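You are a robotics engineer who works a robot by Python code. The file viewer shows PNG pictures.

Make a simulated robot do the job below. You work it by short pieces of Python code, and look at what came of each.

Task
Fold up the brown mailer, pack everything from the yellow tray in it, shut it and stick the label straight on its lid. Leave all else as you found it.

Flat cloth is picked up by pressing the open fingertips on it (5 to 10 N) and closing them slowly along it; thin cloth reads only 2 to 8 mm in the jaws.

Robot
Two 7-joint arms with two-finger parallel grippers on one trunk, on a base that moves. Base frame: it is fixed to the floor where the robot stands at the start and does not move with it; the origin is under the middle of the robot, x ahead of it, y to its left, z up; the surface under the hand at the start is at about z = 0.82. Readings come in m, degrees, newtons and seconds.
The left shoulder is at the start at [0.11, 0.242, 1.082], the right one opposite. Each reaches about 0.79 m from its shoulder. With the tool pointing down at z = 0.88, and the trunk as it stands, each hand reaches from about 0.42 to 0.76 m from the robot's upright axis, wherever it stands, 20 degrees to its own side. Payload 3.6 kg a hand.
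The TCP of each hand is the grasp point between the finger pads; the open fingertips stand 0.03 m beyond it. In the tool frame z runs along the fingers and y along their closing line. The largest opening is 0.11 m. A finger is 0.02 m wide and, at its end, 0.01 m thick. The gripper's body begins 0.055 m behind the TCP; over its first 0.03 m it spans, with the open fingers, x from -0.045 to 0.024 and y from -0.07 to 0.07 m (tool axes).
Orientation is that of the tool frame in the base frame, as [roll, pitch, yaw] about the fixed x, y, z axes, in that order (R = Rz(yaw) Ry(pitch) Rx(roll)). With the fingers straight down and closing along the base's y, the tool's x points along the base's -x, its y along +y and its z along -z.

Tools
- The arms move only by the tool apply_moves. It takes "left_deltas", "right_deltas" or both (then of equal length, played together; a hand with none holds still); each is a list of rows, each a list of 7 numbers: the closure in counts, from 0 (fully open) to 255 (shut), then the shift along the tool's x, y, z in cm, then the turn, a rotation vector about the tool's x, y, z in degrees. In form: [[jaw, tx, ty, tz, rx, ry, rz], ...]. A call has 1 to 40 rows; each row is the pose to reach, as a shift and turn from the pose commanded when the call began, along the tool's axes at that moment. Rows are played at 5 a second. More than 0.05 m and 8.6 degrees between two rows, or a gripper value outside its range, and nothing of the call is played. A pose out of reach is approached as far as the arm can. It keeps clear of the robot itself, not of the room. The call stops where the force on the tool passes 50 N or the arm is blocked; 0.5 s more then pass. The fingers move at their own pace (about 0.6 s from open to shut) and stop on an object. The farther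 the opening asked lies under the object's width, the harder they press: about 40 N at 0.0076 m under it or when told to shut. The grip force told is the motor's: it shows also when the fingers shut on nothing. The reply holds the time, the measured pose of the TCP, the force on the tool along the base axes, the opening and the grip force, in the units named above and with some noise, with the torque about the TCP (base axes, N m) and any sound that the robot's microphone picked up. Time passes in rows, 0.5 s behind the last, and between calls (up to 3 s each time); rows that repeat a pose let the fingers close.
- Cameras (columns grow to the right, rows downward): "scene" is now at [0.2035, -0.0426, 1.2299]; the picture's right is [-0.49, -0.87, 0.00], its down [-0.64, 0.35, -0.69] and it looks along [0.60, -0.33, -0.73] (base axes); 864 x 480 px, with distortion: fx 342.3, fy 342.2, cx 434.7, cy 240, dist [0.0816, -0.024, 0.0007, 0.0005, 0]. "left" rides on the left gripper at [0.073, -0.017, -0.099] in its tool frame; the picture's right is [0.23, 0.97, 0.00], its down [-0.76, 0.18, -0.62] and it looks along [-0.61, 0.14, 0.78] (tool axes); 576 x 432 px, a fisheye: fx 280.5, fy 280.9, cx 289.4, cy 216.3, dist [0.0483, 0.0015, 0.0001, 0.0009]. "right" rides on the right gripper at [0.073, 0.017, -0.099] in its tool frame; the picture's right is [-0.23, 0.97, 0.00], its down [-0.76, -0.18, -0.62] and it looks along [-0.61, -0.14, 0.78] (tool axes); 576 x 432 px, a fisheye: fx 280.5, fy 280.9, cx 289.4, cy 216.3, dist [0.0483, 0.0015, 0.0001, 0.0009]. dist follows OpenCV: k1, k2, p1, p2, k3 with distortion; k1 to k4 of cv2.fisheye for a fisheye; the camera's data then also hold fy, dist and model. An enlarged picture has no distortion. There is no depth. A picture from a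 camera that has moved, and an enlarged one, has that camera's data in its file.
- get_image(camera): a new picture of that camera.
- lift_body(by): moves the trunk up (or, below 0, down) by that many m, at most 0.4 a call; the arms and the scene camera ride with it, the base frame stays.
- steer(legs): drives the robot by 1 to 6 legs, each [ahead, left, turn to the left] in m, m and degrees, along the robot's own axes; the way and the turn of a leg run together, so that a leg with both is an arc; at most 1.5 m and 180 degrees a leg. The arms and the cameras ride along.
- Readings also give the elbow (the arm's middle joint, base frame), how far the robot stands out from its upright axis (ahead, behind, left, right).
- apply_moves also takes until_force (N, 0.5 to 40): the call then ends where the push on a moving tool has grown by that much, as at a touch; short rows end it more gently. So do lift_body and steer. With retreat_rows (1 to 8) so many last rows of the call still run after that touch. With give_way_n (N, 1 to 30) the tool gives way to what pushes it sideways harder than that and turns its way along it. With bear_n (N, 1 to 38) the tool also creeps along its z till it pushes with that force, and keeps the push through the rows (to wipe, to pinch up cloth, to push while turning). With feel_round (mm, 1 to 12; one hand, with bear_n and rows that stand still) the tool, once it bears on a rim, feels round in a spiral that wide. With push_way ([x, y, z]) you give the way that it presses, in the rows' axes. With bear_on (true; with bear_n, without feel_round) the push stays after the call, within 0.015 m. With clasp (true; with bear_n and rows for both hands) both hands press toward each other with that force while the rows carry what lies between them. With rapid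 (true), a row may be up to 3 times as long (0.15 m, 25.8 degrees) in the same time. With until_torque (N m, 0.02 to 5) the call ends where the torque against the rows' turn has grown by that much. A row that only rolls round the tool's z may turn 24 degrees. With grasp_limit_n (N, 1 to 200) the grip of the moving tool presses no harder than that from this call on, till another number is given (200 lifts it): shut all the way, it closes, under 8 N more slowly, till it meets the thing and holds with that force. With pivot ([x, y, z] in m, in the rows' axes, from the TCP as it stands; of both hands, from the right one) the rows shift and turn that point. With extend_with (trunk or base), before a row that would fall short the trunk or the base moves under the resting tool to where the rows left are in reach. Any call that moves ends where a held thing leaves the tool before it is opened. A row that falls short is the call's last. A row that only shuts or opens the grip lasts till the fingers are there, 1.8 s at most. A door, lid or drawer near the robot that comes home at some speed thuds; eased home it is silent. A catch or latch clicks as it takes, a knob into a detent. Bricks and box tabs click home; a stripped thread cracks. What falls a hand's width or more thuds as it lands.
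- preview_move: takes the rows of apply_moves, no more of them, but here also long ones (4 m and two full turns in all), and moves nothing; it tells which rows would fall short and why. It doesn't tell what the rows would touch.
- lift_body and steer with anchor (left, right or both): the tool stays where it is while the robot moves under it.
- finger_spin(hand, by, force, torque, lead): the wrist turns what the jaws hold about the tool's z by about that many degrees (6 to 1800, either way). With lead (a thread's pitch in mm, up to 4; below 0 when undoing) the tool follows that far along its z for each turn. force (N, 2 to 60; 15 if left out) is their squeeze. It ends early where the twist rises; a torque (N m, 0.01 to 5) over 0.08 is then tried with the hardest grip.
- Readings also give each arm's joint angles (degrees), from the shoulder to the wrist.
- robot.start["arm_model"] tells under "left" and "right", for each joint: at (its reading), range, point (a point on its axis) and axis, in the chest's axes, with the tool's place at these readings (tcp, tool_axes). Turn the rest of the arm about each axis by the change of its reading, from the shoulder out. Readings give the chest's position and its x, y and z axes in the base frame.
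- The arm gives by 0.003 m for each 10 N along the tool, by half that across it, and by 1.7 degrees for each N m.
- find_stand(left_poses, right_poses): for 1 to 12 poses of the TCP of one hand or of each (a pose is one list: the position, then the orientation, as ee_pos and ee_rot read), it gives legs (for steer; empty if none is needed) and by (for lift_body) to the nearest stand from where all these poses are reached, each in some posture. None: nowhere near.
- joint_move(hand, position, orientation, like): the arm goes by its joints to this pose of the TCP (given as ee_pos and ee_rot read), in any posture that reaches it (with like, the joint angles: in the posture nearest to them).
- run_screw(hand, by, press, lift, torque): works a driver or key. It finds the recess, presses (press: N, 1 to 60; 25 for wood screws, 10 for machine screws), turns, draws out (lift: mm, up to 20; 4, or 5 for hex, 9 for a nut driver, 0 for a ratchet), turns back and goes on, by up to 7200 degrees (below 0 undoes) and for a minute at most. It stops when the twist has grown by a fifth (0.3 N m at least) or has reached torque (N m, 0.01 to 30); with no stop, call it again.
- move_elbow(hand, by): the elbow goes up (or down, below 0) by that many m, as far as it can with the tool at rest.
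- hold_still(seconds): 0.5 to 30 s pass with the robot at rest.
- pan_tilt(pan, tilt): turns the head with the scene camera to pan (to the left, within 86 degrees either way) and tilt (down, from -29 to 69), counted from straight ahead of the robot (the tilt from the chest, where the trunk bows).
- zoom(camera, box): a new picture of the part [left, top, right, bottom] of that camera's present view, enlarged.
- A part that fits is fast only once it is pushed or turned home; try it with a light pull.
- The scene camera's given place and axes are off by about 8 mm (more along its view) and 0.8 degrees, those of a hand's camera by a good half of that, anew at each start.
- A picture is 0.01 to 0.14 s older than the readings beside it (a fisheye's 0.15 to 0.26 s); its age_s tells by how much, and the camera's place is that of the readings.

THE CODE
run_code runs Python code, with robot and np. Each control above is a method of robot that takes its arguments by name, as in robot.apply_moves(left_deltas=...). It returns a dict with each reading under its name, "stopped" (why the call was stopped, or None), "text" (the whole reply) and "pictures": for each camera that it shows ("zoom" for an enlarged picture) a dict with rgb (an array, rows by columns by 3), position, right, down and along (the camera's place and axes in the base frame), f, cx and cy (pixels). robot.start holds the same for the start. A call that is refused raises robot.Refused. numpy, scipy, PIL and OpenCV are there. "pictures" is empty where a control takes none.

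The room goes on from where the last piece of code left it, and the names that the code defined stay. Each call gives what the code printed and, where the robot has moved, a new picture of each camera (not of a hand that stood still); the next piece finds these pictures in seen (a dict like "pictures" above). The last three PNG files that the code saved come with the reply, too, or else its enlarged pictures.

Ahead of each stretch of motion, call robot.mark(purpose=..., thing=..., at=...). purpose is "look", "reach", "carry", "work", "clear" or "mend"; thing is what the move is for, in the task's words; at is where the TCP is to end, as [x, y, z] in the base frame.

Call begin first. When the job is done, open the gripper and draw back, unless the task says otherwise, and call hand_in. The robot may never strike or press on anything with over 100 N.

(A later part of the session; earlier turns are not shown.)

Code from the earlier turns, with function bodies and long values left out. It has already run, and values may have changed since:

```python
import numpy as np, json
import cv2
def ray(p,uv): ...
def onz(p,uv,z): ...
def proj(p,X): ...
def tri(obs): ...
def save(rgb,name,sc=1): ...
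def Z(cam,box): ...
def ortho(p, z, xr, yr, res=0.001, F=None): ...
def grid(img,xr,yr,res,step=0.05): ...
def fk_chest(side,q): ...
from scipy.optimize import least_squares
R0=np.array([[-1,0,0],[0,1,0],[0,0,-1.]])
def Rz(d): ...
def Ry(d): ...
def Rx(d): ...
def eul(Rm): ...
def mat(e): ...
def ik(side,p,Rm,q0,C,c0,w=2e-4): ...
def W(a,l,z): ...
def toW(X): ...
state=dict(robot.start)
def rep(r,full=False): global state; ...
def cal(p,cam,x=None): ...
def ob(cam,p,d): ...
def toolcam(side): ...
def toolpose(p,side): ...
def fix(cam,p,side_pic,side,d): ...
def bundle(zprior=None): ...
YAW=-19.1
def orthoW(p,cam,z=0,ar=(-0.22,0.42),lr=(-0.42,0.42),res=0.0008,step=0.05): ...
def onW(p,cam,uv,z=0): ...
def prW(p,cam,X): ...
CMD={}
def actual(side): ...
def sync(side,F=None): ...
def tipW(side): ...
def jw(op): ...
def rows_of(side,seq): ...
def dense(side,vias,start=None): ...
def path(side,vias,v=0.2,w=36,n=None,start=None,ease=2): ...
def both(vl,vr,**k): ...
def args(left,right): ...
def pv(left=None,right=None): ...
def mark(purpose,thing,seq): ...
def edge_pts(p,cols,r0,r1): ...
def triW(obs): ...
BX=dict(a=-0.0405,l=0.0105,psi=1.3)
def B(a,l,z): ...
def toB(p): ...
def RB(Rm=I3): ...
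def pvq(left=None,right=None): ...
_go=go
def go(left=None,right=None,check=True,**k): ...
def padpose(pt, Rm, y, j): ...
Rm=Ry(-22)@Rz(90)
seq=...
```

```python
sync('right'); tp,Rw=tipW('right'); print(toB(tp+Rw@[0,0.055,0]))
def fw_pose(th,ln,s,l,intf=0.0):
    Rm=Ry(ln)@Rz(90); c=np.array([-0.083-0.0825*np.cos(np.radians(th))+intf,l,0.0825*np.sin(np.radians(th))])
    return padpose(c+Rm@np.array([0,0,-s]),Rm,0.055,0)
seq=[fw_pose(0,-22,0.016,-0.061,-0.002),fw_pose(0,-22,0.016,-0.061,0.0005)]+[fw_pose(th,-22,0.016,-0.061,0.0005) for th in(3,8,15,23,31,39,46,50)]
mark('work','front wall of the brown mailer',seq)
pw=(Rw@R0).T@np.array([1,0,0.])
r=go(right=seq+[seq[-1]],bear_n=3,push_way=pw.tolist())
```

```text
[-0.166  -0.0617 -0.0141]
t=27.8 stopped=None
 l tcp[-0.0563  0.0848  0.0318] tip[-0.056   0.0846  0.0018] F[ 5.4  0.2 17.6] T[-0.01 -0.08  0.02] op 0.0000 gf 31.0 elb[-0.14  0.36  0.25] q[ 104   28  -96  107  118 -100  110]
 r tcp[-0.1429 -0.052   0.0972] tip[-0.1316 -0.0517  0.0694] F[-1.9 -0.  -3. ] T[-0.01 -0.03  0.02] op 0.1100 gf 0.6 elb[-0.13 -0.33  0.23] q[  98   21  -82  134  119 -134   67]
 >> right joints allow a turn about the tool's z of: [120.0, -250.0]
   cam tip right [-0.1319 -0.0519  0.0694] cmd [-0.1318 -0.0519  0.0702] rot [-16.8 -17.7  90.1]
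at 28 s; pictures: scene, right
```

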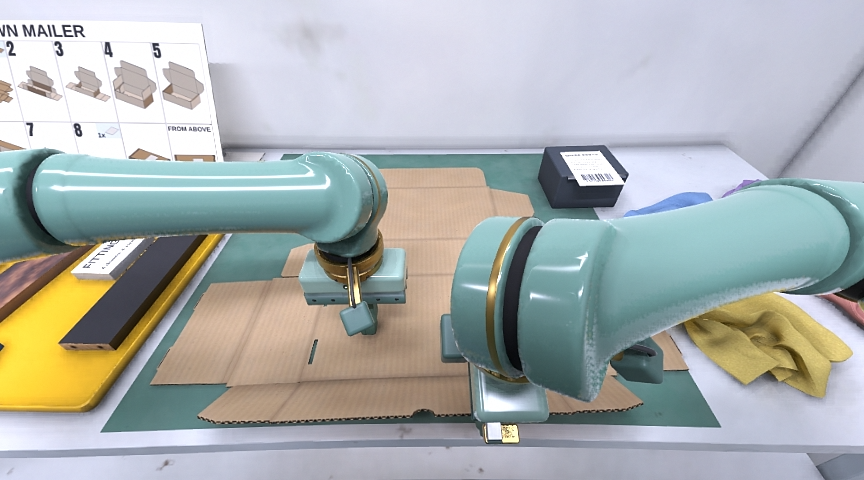

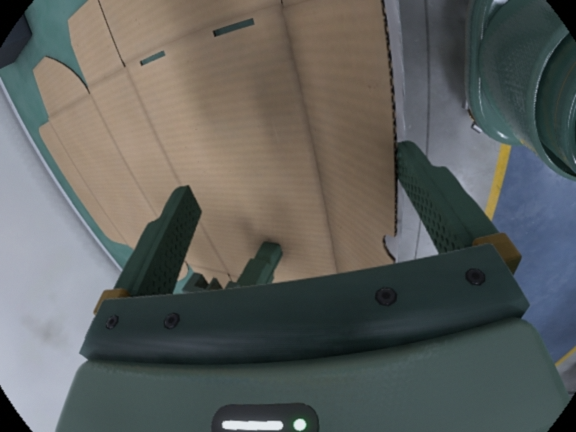

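```python
sync('left',state['left_wrist_force']); tp,Rw=tipW('left')
mark('work','brown mailer',[(255,tp,Rw)])
r=go(left=[(255,tp,Rw)]*2,bear_n=30,bear_on=True)
sync('right',state['right_wrist_force'])
def fw_tip(th,r_,ln=-22,l=-0.063):
    return padpose((-0.083-r_*np.cos(np.radians(th)),l,r_*np.sin(np.radians(th))),Ry(ln)@Rz(90),0.055,0)
seq=path('right',[fw_tip(50,0.070),fw_tip(65,0.069),fw_tip(80,0.070),fw_tip(95,0.071),fw_tip(110,0.071)],v=0.06)
mark('work','front wall of the brown mailer',seq)
r=go(right=seq+[seq[-1]]*2)
```

```text
t=28.4 stopped=None
 l tcp[-0.0564  0.0849  0.0317] tip[-0.056   0.0847  0.0017] F[ 4.7  1.5 28.7] T[ 0.04 -0.01  0.  ] op 0.0000 gf 30.9 elb[-0.14  0.36  0.25] q[ 104   28  -96  107  118 -100  110]
 r tcp[-0.1428 -0.0519  0.099 ] tip[-0.1315 -0.0516  0.0712] F[-2.7 -1.  -3.3] T[-0.01 -0.03  0.01] op 0.1100 gf 0.1 elb[-0.13 -0.33  0.23] q[  98   21  -82  134  118 -134   67]
 >> left joints allow a turn about the tool's z of: [310.0, -90.0]
   cam tip left [-0.0554  0.0833  0.0015] cmd [-0.056   0.0831 -0.0071] rot [-0.4 -0.5  0.1]
t=30.9 stopped=None
 l tcp[-0.0564  0.0848  0.0317] tip[-0.056   0.0846  0.0017] F[ 5.5  1.4 30.3] T[0.06 0.   0.02] op 0.0000 gf 31.1 elb[-0.14  0.36  0.26] q[ 104   28  -96  107  118 -100  110]
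 r tcp[-0.0617 -0.0529  0.1171] tip[-0.0508 -0.0528  0.0892] F[-2.7 -0.2  2.1] T[-0.02  0.21  0.02] op 0.1100 gf 0.1 elb[-0.13 -0.33  0.21] q[  94   21  -73  119  116 -136   49]
 >> right joints allow a turn about the tool's z of: [130.0, -230.0]
   cam tip right [-0.0502 -0.0537  0.089 ] cmd [-0.0468 -0.0527  0.0883] rot [-16.9 -17.   90.2]
at 31 s; pictures: scene, right
```

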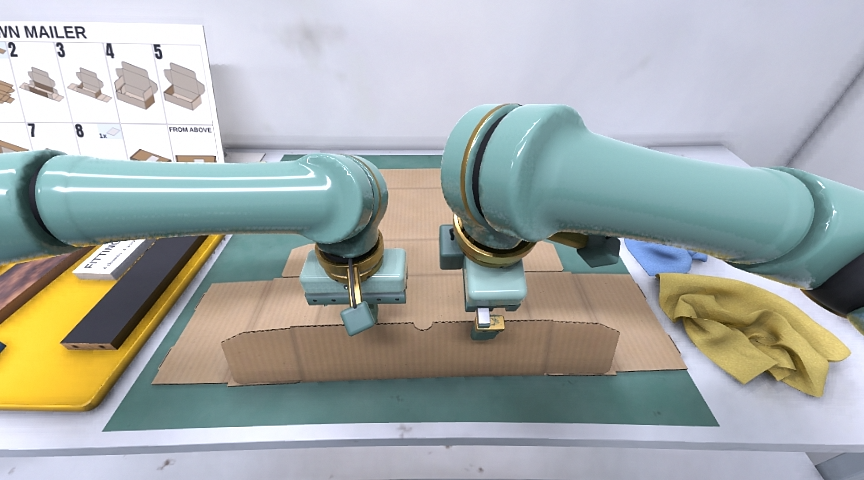

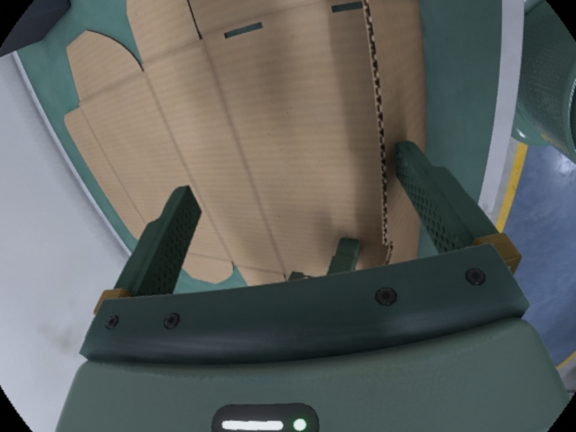

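```python
def wire(ang):
    g=lambda k,d=0:np.radians(ang.get(k,d))
    polys={}
    Lh,Dh,H=0.146,0.083,0.0825
    polys['base']=np.array([[-Dh,-Lh,0],[-Dh,Lh,0],[Dh,Lh,0],[Dh,-Lh,0]])
    for nm,sg in(('f',-1),('b',1)):
        t=g(nm); u=np.array([sg*np.cos(t),0,np.sin(t)]); n=np.array([-sg*np.sin(t),0,np.cos(t)]); o=np.array([sg*Dh,0,0]); el=np.array([0,1.,0])
        polys[nm]=np.array([o-Lh*el,o+Lh*el,o+Lh*el+H*u,o-Lh*el+H*u])
        for sn,s in(('L',1),('R',-1)):
            e=g(nm+sn); v=s*el*np.cos(e)+n*np.sin(e); oo=o+s*Lh*el
            polys[nm+sn]=np.array([oo+x*v+y*u for x,y in[(0,0.002),(0.073,0.002),(0.077,0.006),(0.077,0.064),(0.052,0.077),(0,0.081)]])
        if nm=='b':
            o2=o+0.084*u; t2=t+g('lid'); u2=np.array([np.cos(t2),0,np.sin(t2)]); n2=np.array([-np.sin(t2),0,np.cos(t2)]); Ll=0.139; Dl=0.159
            polys['lid']=np.array([o2-Ll*el,o2+Ll*el,o2+Ll*el+Dl*u2,o2-Ll*el+Dl*u2])
            for sn,s in(('L',1),('R',-1)):
                e=g('d'+sn); v=s*el*np.cos(e)+n2*np.sin(e); oo=o2+s*Ll*el
                polys['d'+sn]=np.array([oo+x*v+y*u2 for x,y in[(0,0.002),(0.022,0.007),(0.045,0.024),(0.062,0.047),(0.073,0.069),(0.073,0.126),(0,0.152)]])
            t3=t2+g('tuck');u3=np.array([np.cos(t3),0,np.sin(t3)]);o3=o2+Dl*u2
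            polys['tuck']=np.array([o3+x*el+y*u3 for x,y in[(-0.1345,0),(-0.1345,0.055),(-0.128,0.071),(-0.114,0.076),(0.114,0.076),(0.128,0.071),(0.1345,0.055),(0.1345,0)]])
    for sn,s in(('L',1),('R',-1)):
        t=g('s'+sn);u=np.array([0,s*np.cos(t),np.sin(t)]);o=np.array([0,s*0.1495,0]);ea=np.array([1.,0,0])
        polys['s'+sn]=np.array([o-0.083*ea,o+0.083*ea,o+0.083*ea+0.083*u,o-0.083*ea+0.083*u])
        t1=t+g('i'+sn)/2;t2=t+g('i'+sn);o2=o+0.083*u+0.006*np.array([0,s*np.cos(t1),np.sin(t1)]);u2=np.array([0,s*np.cos(t2),np.sin(t2)])
        polys['i'+sn]=np.array([o2-0.080*ea,o2+0.080*ea,o2+0.0765*ea+0.081*u2,o2-0.0765*ea+0.081*u2])
    return polys
def overlay(p,cam,ang,name,sc=1.5,keys=None):
    im=cv2.resize(np.asarray(p['rgb']).astype(np.uint8),None,fx=sc,fy=sc,interpolation=cv2.INTER_CUBIC); q=cal(p,cam)
    for k,poly in wire(ang).items():
        if keys and k not in keys: continue
        pts=np.concatenate([np.linspace(poly[i],poly[(i+1)%len(poly)],10) for i in range(len(poly))])
        X=np.array([W(*B(*x)) for x in pts]); ok=(X-q['position'])@q['along']>0.01
        uv=(proj(q,X)+0.5)*sc-0.5
        for i in range(len(uv)-1):
            if ok[i] and ok[i+1] and np.abs(uv[i:i+2]).max()<5000: cv2.line(im,tuple(np.round(uv[i]*8).astype(int)),tuple(np.round(uv[i+1]*8).astype(int)),(255,0,0),1,cv2.LINE_AA,3)
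    save(im,name)
zs=Z('scene',[200,290,640,410])
ANG=dict(f=110)
overlay(zs,'scene',ANG,'a.png')
print(robot.hold_still(seconds=0.5)['right_wrist_force'])
t,Rt=actual('right');print(toB(toW(t+Rt@[0,0.055,0.03])))
seq=path('right',[fw_tip(101,0.071)],v=0.04)
mark('clear','front wall of the brown mailer',seq)
r=go(right=seq+[seq[-1]]*2)
t,Rt=actual('right');print(toB(toW(t+Rt@[0,0.055,0.03])))
```

```text
[-2.8, 0.4, 2.2]
[-0.0623 -0.064   0.0679]
t=32.7 stopped=None
 l tcp[-0.0564  0.0849  0.0317] tip[-0.056   0.0847  0.0017] F[ 5.4  1.1 30.2] T[0.07 0.   0.03] op 0.0000 gf 30.6 elb[-0.14  0.36  0.26] q[ 104   28  -96  107  118 -100  110]
 r tcp[-0.0723 -0.0534  0.1193] tip[-0.0611 -0.0532  0.0915] F[-2.9  0.2 -0.9] T[ 0.08  0.09 -0.03] op 0.1100 gf 0.0 elb[-0.13 -0.33  0.22] q[  96   22  -74  121  117 -135   51]
 >> right joints allow a turn about the tool's z of: [130.0, -240.0]
   cam tip right [-0.06   -0.0549  0.0916] cmd [-0.0575 -0.0529  0.0913] rot [-17.2 -17.2  90. ]
[-0.072  -0.0649  0.0701]
at 33 s; pictures: scene, right, a.png
```

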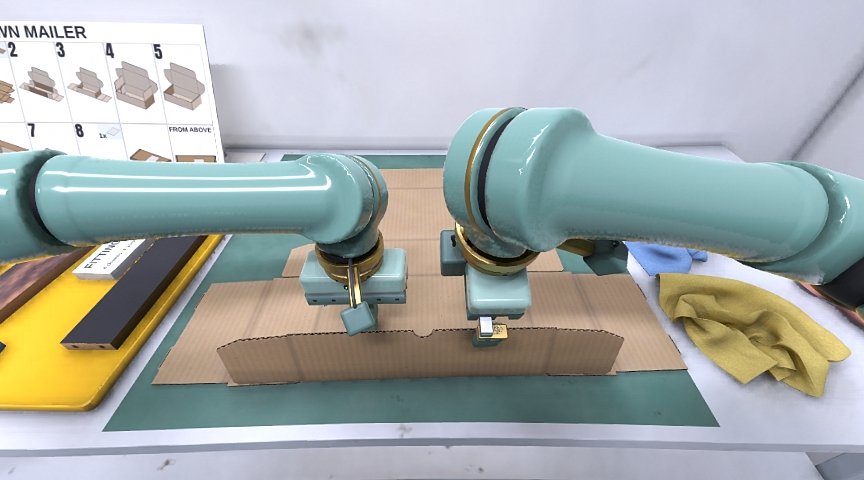

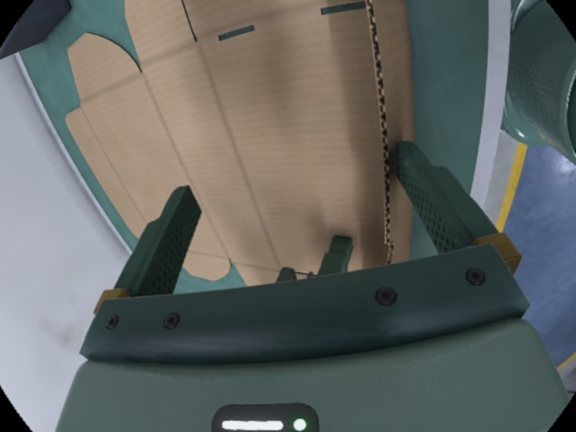

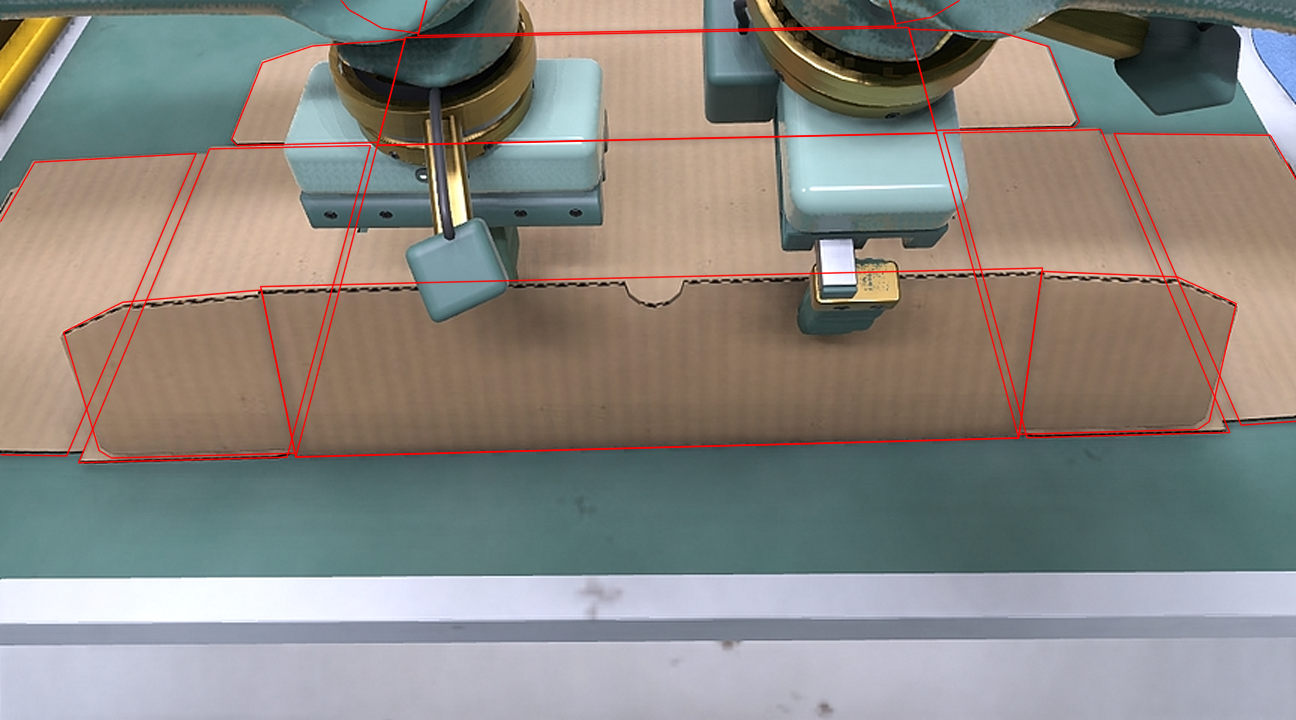

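```python
r=rep(robot.hold_still(seconds=1.0)); print(r['text'][:700])
zs=Z('scene',[200,290,640,410])
overlay(zs,'scene',dict(f=101),'a.png',keys=['f','fL','fR'])
```

```text
t=33.7 stopped=None
 l tcp[-0.0564  0.0848  0.0317] tip[-0.056   0.0846  0.0017] F[ 4.9  1.7 30.4] T[ 0.08 -0.01 -0.01] op 0.0000 gf 31.0 elb[-0.14  0.36  0.26] q[ 104   28  -96  107  118 -100  110]
 r tcp[-0.0724 -0.0534  0.1193] tip[-0.0612 -0.0533  0.0915] F[-2.9  0.9 -0.7] T[ 0.01  0.11 -0.02] op 0.1100 gf 0.1 elb[-0.13 -0.33  0.22] q[  96   22  -74  121  117 -135   51]
time: 33.7
left_ee_pos: [0.5419, -0.1467, 0.8527]
left_ee_rot: [-179.7, 0.7, 160.9]
left_wrist_force: [5.2, 0.0, 30.4]
left_mean force: [5.57, -0.16, 30.22]
left_still pressing with: 30
left_ft_torque: [0.07, -0.03, -0.01]
left_opening: 0.0
left_gripper_force: 31.0
left_joint angles: [103.7, 28.3, -96.4, 107.0, 117.8, -100.3, 110.3]
left_elbow: [0.5548, 0.1439, 1.0763]
right_ee_pos: [0.4815, -0.272, 0.9403]
right_ee_rot: [-158.1, -0.2, -108.0]
right_wrist_force: [-2.4, 1.8, -0.7]
right_mean force: [-2.28, 1.73, -1.17]
right_ft_torque: [0.05, 0.1, -0.02]
right_opening: 0.11
right_gripper_force: 0.1
right_joint angles: [95.6, 21.8, -74.3, 121.1, 117.1, -135.2, 51.0]
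right_elbow: [0.3324, -0.51
at 34 s; pictures: scene, a.png
```

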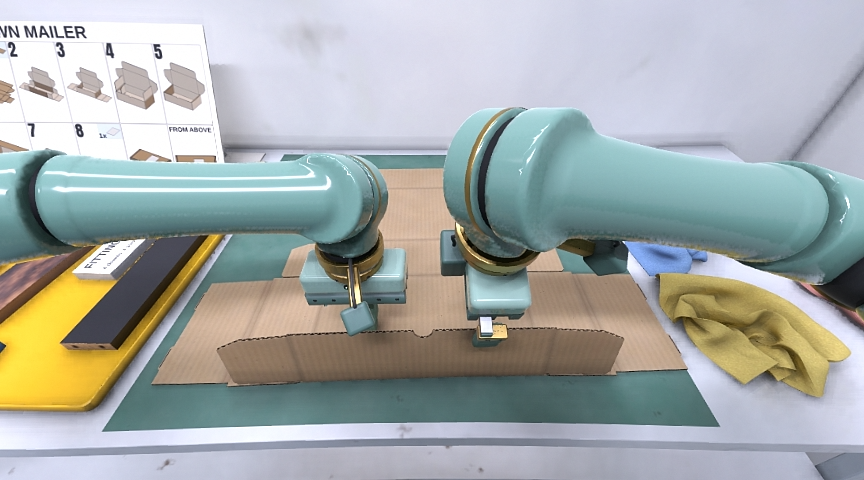

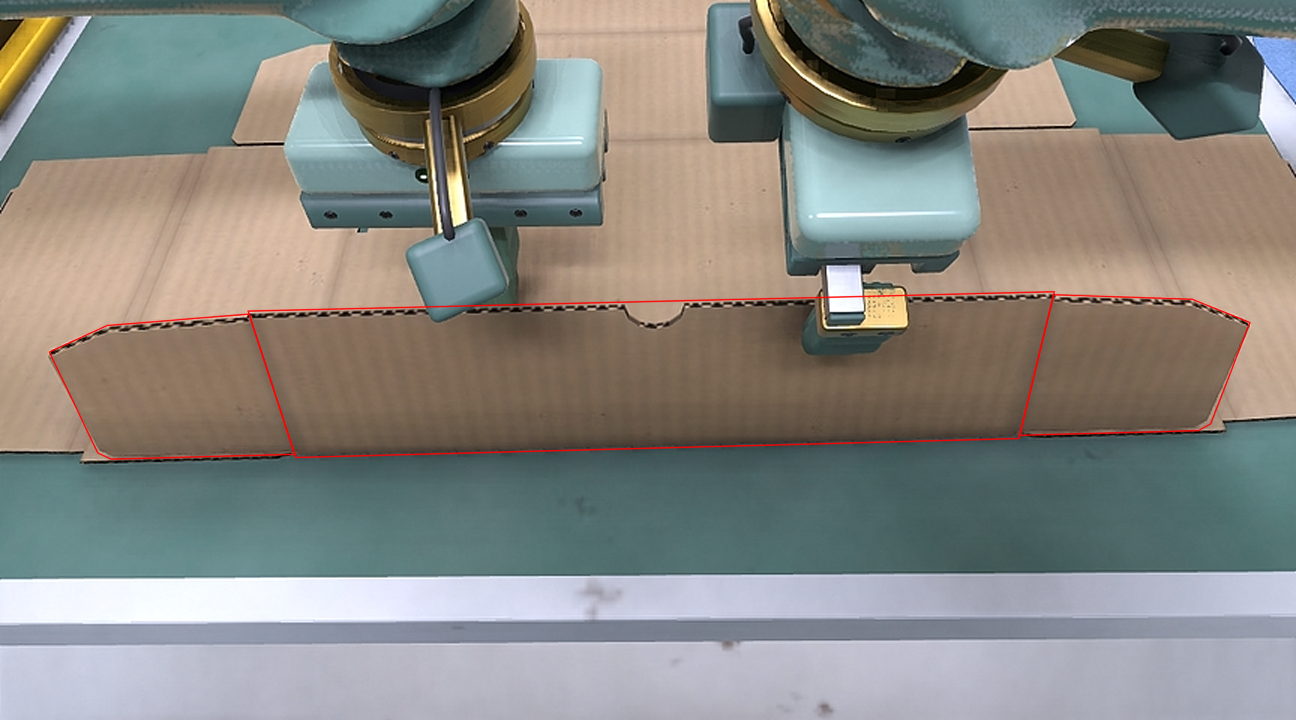

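```python
def rep2(r):
    for s_ in('left','right'):
        if s_+'_mean force' in r: print('   mean',s_,np.round(np.array(r[s_+'_mean force'])@Rz(YAW),2))
_rep=rep
def rep(r,full=False):
    _rep(r,full);rep2(r);return r
s1=path('right',[fw_tip(112,0.071),fw_tip(122,0.071)],v=0.06)
s2=path('right',[fw_tip(100,0.071),fw_tip(82,0.073)],v=0.08,start=s1[-1])
mark('work','front wall of the brown mailer',s1)
r=go(right=s1+[s1[-1]]*2+s2+[s2[-1]]*2)
zs=Z('scene',[200,290,640,410])
overlay(zs,'scene',dict(f=90),'a.png',keys=['f','fL','fR'])
```

```text
t=37.4 stopped=None
 l tcp[-0.0564  0.0847  0.0317] tip[-0.0561  0.0846  0.0017] F[ 5.5  1.4 30.9] T[0.06 0.   0.01] op 0.0000 gf 30.6 elb[-0.14  0.36  0.26] q[ 104   28  -96  107  118 -100  110]
 r tcp[-0.0919 -0.0551  0.122 ] tip[-0.0807 -0.055   0.0942] F[-2.6 -0.3  0.8] T[-0.    0.1   0.02] op 0.1100 gf 0.1 elb[-0.13 -0.33  0.23] q[  98   22  -76  125  120 -136   56]
 >> right joints allow a turn about the tool's z of: [130.0, -240.0]
   mean left [ 5.4   1.53 30.17]
   mean right [-1.14  0.24  0.07]
   cam tip right [-0.0815 -0.0549  0.0945] cmd [-0.0812 -0.0534  0.0939] rot [-17.2 -17.2  90.1]
at 37 s; pictures: scene, right, a.png
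```

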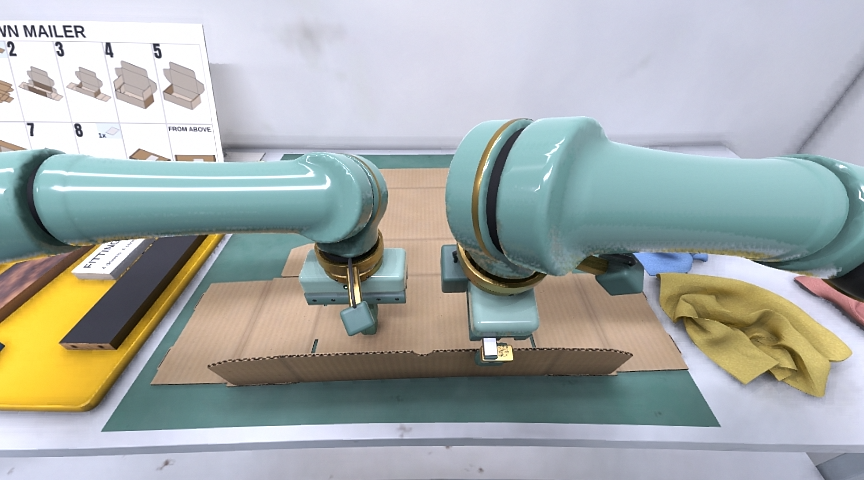

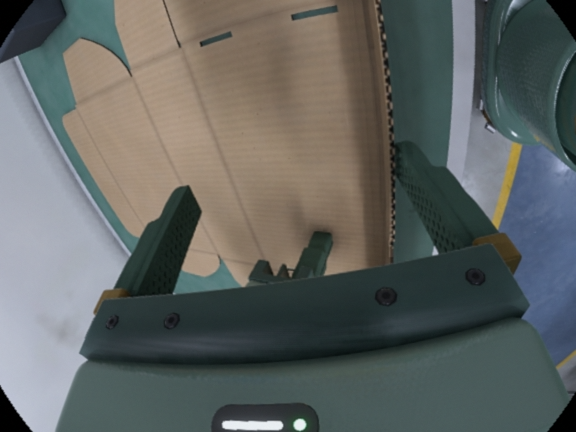

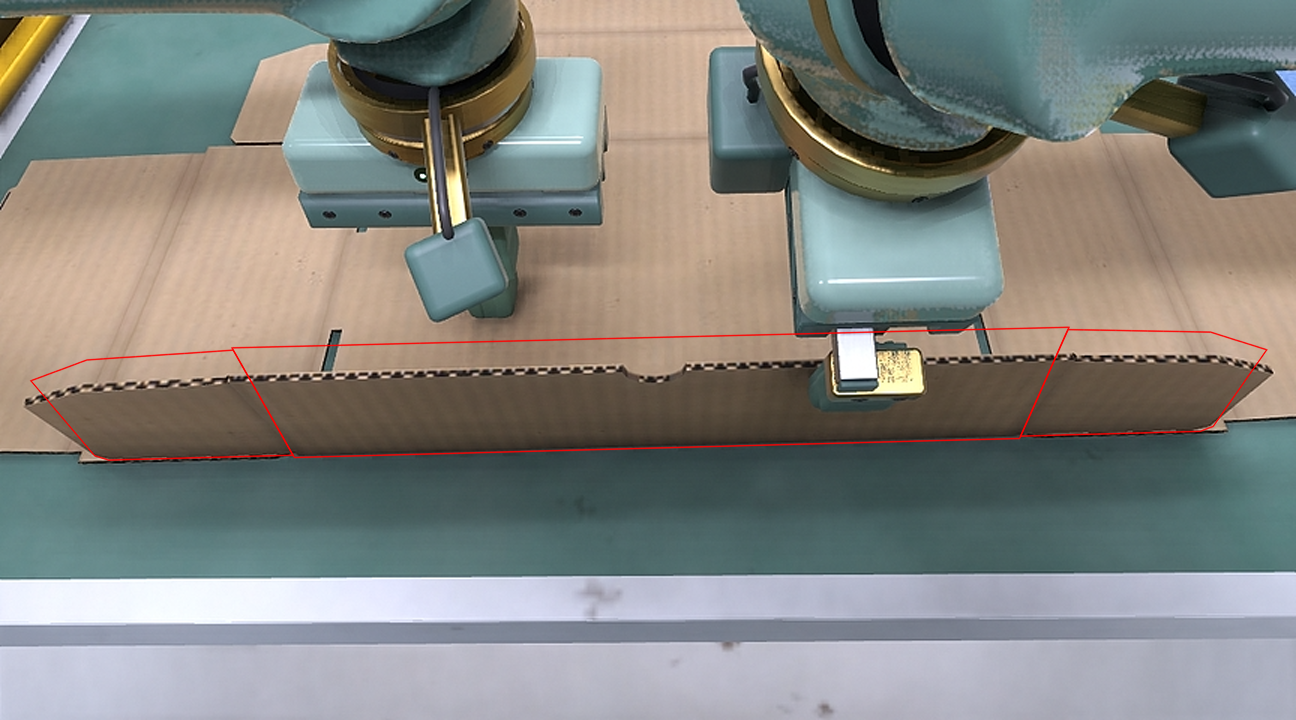

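```python
s1=path('right',[fw_tip(100,0.071),fw_tip(118,0.071),fw_tip(134,0.071)],v=0.08)
s2=path('right',[fw_tip(118,0.071),fw_tip(100,0.071),fw_tip(80,0.074)],v=0.08,start=s1[-1])
mark('work','front wall of the brown mailer',s1)
r=go(right=s1+[s1[-1]]*4)
zs=Z('scene',[200,290,640,410])
overlay(zs,'scene',dict(f=134),'a.png',keys=['f','fL','fR'])
```

```text
t=39.7 stopped=None
 l tcp[-0.0564  0.0847  0.0317] tip[-0.0561  0.0846  0.0017] F[ 5.5  1.7 30.8] T[0.07 0.02 0.05] op 0.0000 gf 31.3 elb[-0.14  0.36  0.26] q[ 104   28  -96  107  118 -100  110]
 r tcp[-0.0346 -0.0518  0.1018] tip[-0.0234 -0.0516  0.0739] F[-1.2  1.   3.3] T[ 0.02  0.19 -0.06] op 0.1100 gf 0.1 elb[-0.14 -0.33  0.19] q[  89   20  -70  114  110 -136   42]
 >> right joints allow a turn about the tool's z of: [140.0, -160.0]
   mean left [ 5.35  1.32 30.15]
   mean right [-1.84  0.86  2.65]
   cam tip right [-0.0237 -0.052   0.0734] cmd [-0.0218 -0.0521  0.0727] rot [-17.1 -17.2  90. ]
at 40 s; pictures: scene, right, a.png
```

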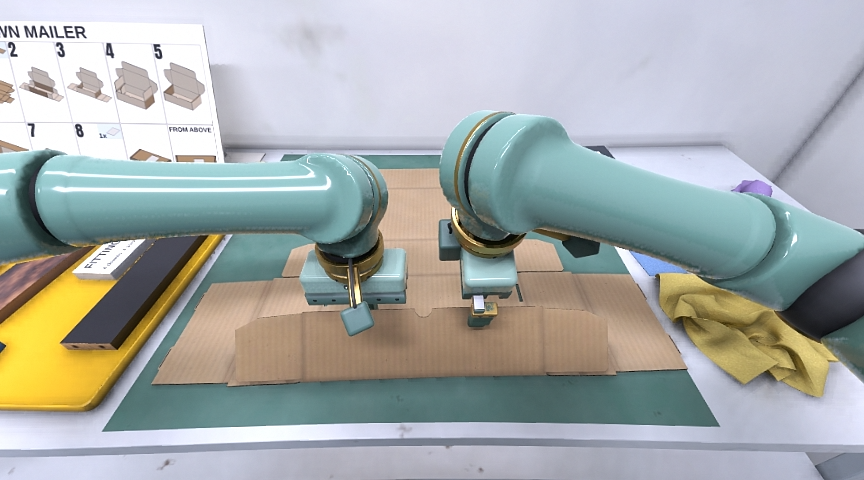

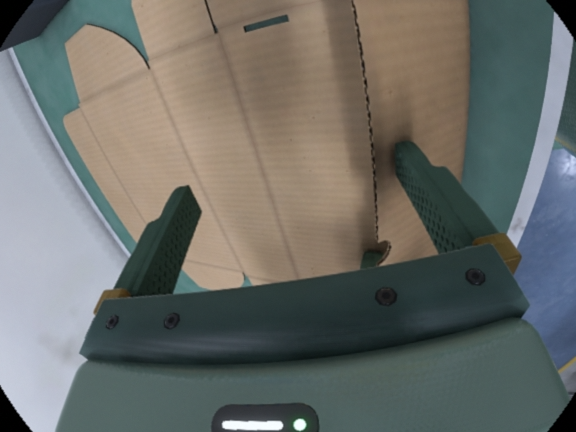

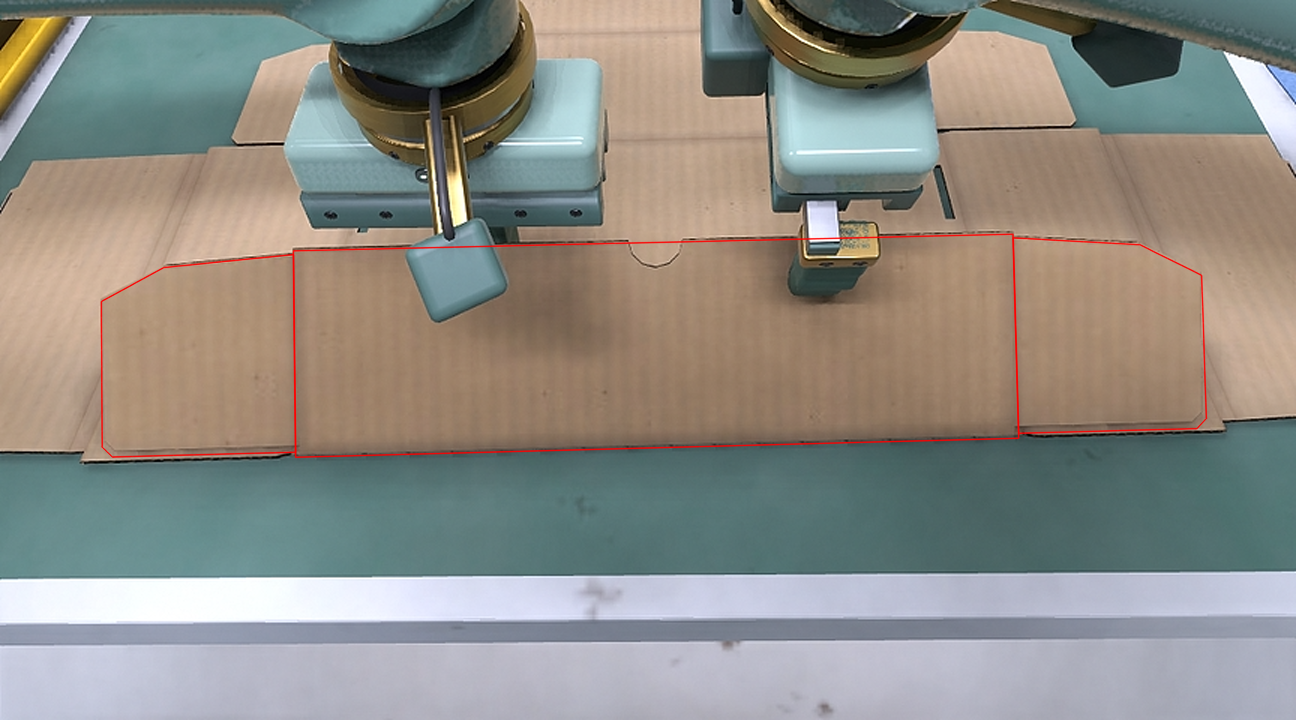

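```python
s2=path('right',[fw_tip(118,0.071),fw_tip(100,0.071),fw_tip(74,0.076)],v=0.09)
mark('clear','front wall of the brown mailer',s2)
r=go(right=s2+[s2[-1]]*2)
zs=Z('scene',[200,290,640,410])
overlay(zs,'scene',dict(f=85),'a.png',keys=['f','fL','fR'])
```

```text
t=41.6 stopped=None
 l tcp[-0.0564  0.0847  0.0317] tip[-0.0561  0.0846  0.0017] F[ 6.2  1.7 30.6] T[ 0.05 -0.03 -0.02] op 0.0000 gf 30.7 elb[-0.14  0.36  0.26] q[ 104   28  -96  107  118 -100  110]
 r tcp[-0.1032 -0.0546  0.1231] tip[-0.0919 -0.0545  0.0953] F[-0.2  0.3 -0.4] T[-0.01 -0.06 -0.03] op 0.1100 gf 0.0 elb[-0.13 -0.33  0.24] q[  99   22  -77  127  121 -135   59]
 >> right joints allow a turn about the tool's z of: [130.0, -240.0]
   mean left [ 4.94  1.09 30.7 ]
   mean right [-0.4   0.07 -0.67]
   cam tip right [-0.0921 -0.0535  0.0948] cmd [-0.092  -0.0537  0.0947] rot [-17.4 -17.5  90.1]
at 42 s; pictures: scene, right, a.png
```

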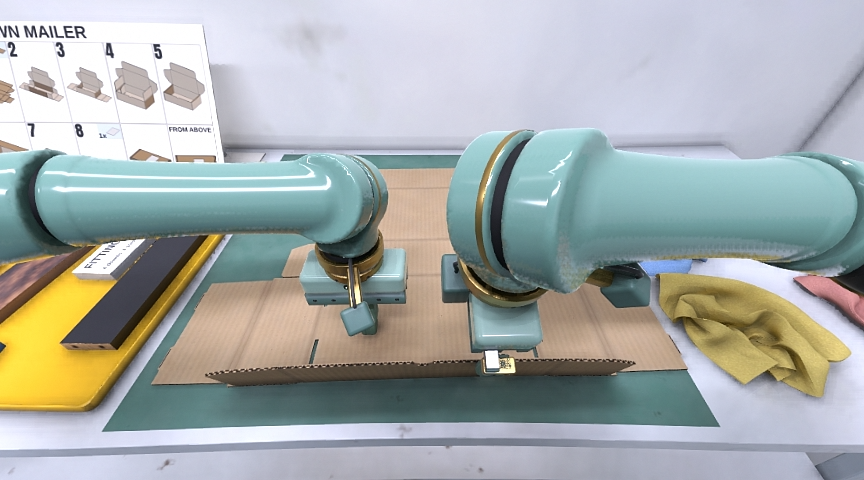

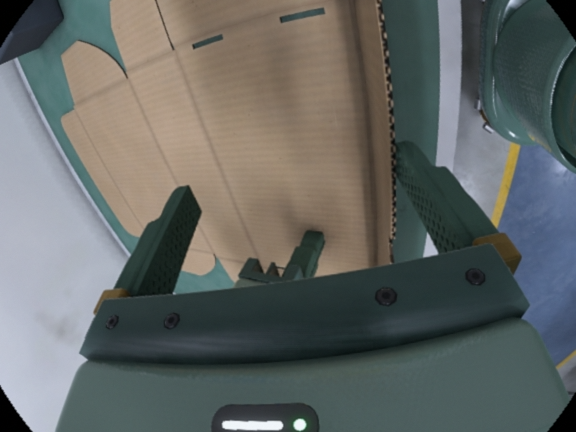

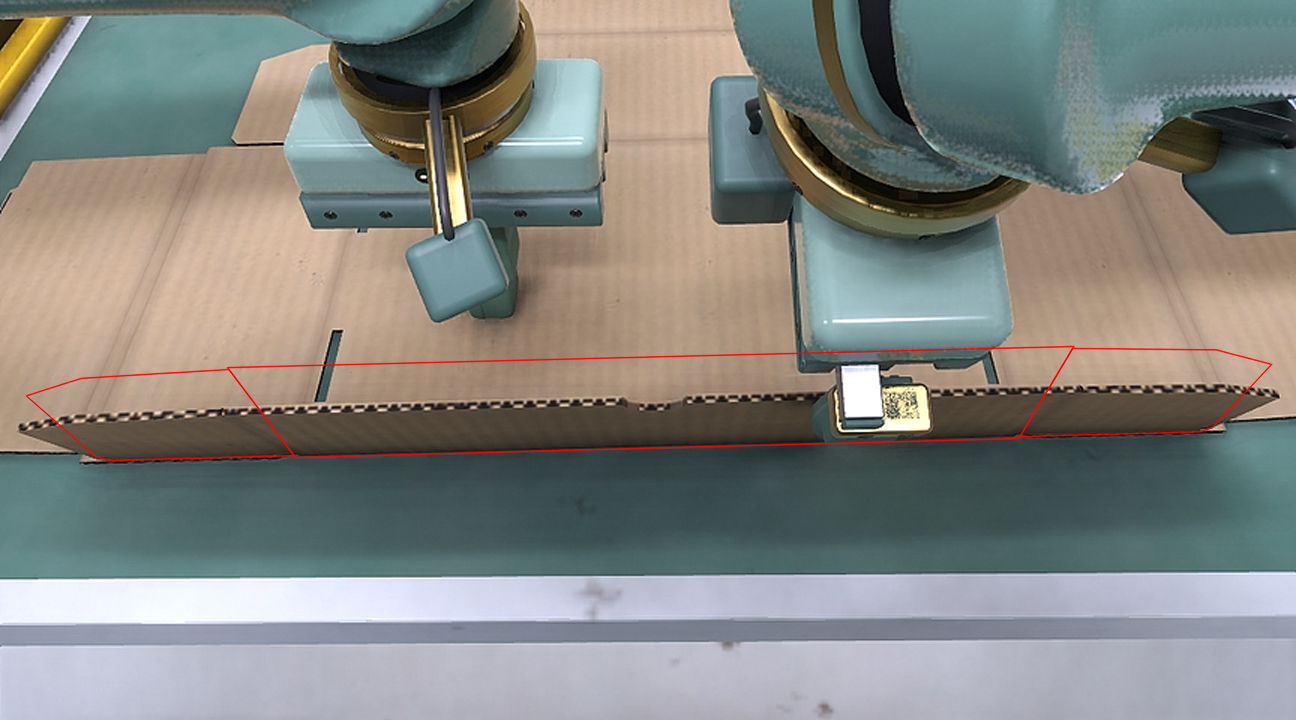

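```python
a=Z('right',[355,110,445,200])
r=rep(robot.hold_still(seconds=1.0))
b=Z('right',[355,110,445,200])
save(np.hstack([a['rgb'],b['rgb']]),'a.png')
```

```text
t=42.6 stopped=None
 l tcp[-0.0564  0.0847  0.0317] tip[-0.0561  0.0846  0.0017] F[ 4.9  2.  29.9] T[ 0.02 -0.02  0.02] op 0.0000 gf 31.0 elb[-0.14  0.36  0.26] q[ 104   28  -96  107  118 -100  110]
 r tcp[-0.1033 -0.0547  0.1231] tip[-0.0921 -0.0545  0.0953] F[-0.4  0.8 -0.3] T[ 0.01 -0.02  0.01] op 0.1100 gf 0.1 elb[-0.13 -0.33  0.24] q[  99   22  -77  127  121 -135   58]
   mean left [ 4.81  1.9  30.3 ]
   mean right [-0.61  0.14 -0.11]
at 43 s; pictures: scene, a.png
```

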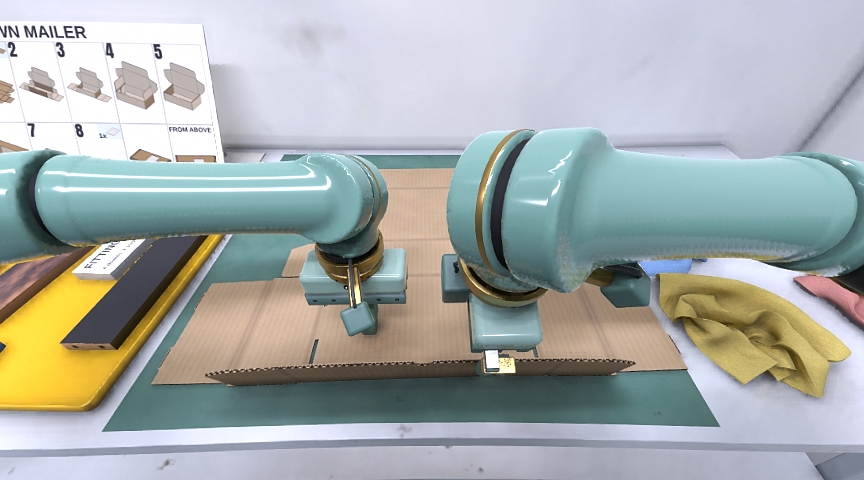

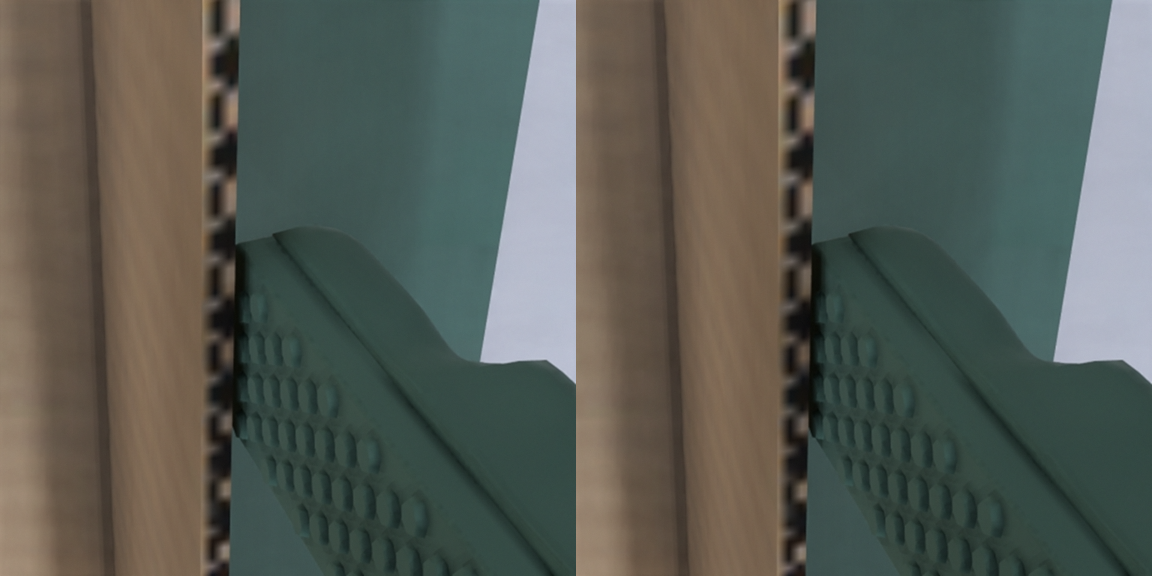

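```python
sync('left',state['left_wrist_force'])
seq=path('left',[(255,B(-0.013,0.073,0.005),RB()),(255,B(0.0,0.074,0.009),RB()),(255,B(0.013,0.075,0.004),RB())],v=0.06)
mark('reach','base of the brown mailer',seq)
r=go(left=seq)
def press(side,n,dz=0.004,thing='base of the brown mailer'):
    sync(side); tp,Rw=tipW(side); j=CMD[side][0]
    seq=[(j,tp+[0,0,-dz],Rw),(j,tp+[0,0,-dz-0.002],Rw),(j,tp+[0,0,-dz-0.002],Rw)]
    mark('work',thing,seq)
    pw=((Rw@R0).T@np.array([0,0,-1.])).tolist()
    return go(**{side:seq},bear_n=n,bear_on=True,push_way=pw)
r=press('left',26)
```

```text
t=44.0 stopped=None
 l tcp[-0.0305  0.0871  0.0316] tip[-0.0307  0.0873  0.0016] F[-1.6 -0.   3.4] T[ 0.02  0.01 -0.02] op 0.0000 gf 31.2 elb[-0.13  0.35  0.26] q[ 104   27  -96  100  120 -101  107]
 r tcp[-0.1029 -0.0552  0.1223] tip[-0.0917 -0.055   0.0945] F[ 0.3 -0.2 -1.4] T[ 0.04 -0.01  0.  ] op 0.1100 gf 0.1 elb[-0.13 -0.33  0.24] q[  99   22  -77  127  121 -135   59]
 >> left joints allow a turn about the tool's z of: [310.0, -100.0]
   cam tip left [-0.0307  0.0865  0.0021] cmd [-0.0292  0.0858  0.005 ] rot [0.4 0.5 1.3]
t=44.8 stopped=None
 l tcp[-0.0305  0.0871  0.0313] tip[-0.0306  0.0873  0.0013] F[-3.5  2.4 27.9] T[ 0.06  0.06 -0.02] op 0.0000 gf 30.9 elb[-0.13  0.36  0.25] q[ 104   27  -96  100  119 -101  106]
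 r tcp[-0.1052 -0.0527  0.1223] tip[-0.0939 -0.0525  0.0945] F[-0.9  0.2  0.6] T[-0.    0.06 -0.02] op 0.1100 gf 0.1 elb[-0.13 -0.33  0.24] q[  98   22  -77  127  121 -135   58]
 >> left joints allow a turn about the tool's z of: [310.0, -100.0]
   cam tip left [-0.0307  0.0871  0.0019] cmd [-0.0302  0.0867 -0.0064] rot [0.2 0.  1.3]
at 45 s; pictures: scene, left
```

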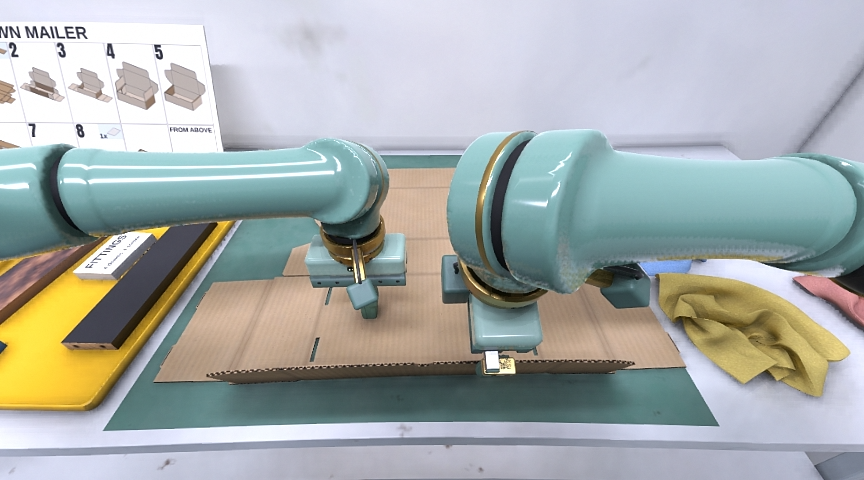

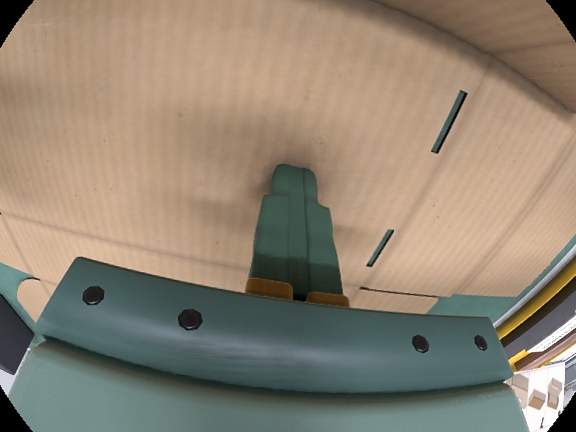

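```python
_wire=wire
def wire(ang):
    P=_wire(ang)
    for i,(sa,sl) in enumerate([(-1,1),(1,1),(-1,-1),(1,-1)]):
        P['slot%d'%i]=np.array([[sa*0.0262,sl*0.1402,0],[sa*0.0602,sl*0.1402,0],[sa*0.0602,sl*0.1447,0],[sa*0.0262,sl*0.1447,0]])
    return P
def fitpose(obs,ang=None,free=()):
    # obs: (pic,cam,uv,poly key,vertex index)
    ang=dict(ang or {}); x0=np.array([BX['a'],BX['l'],BX['psi']]+[ang.get(k,0) for k in free],float)
    def f(x):
        an=dict(ang,**dict(zip(free,x[3:]))); Pw=wire(an); res=[]
        for p,c,uv,k,i in obs:
            X=W(*(np.array([x[0],x[1],0.001])+Rz(x[2])@Pw[k][i])); q=cal(p,c)
            res+=list((proj(q,X)[0]-uv)/p['f']*np.linalg.norm(X-q['position'])*1000)
        return np.r_[res,(x[:3]-x0[:3])*[20,20,0.05],(x[3:]-x0[3:])*0.002]
    r=least_squares(f,x0,x_scale=[0.001,0.001,1]+[1]*len(free),loss='soft_l1')
    print('fit',r.x,'res mm',np.round(f(r.x)[:2*len(obs)],1))
    BX.update(a=r.x[0],l=r.x[1],psi=r.x[2]); ang.update(zip(free,r.x[3:])); return ang
def pics(): return {c:robot.get_image(camera=c)['pictures'][c] for c in('scene','left','right')}
Pn=pics()
ANG=dict(f=76)
overlay(Pn['left'],'left',ANG,'a.png',2);overlay(Pn['right'],'right',ANG,'b.png',2);overlay(Pn['scene'],'scene',ANG,'c.png',1.6)
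```

```text
at 45 s; pictures: a.png, b.png, c.png
```

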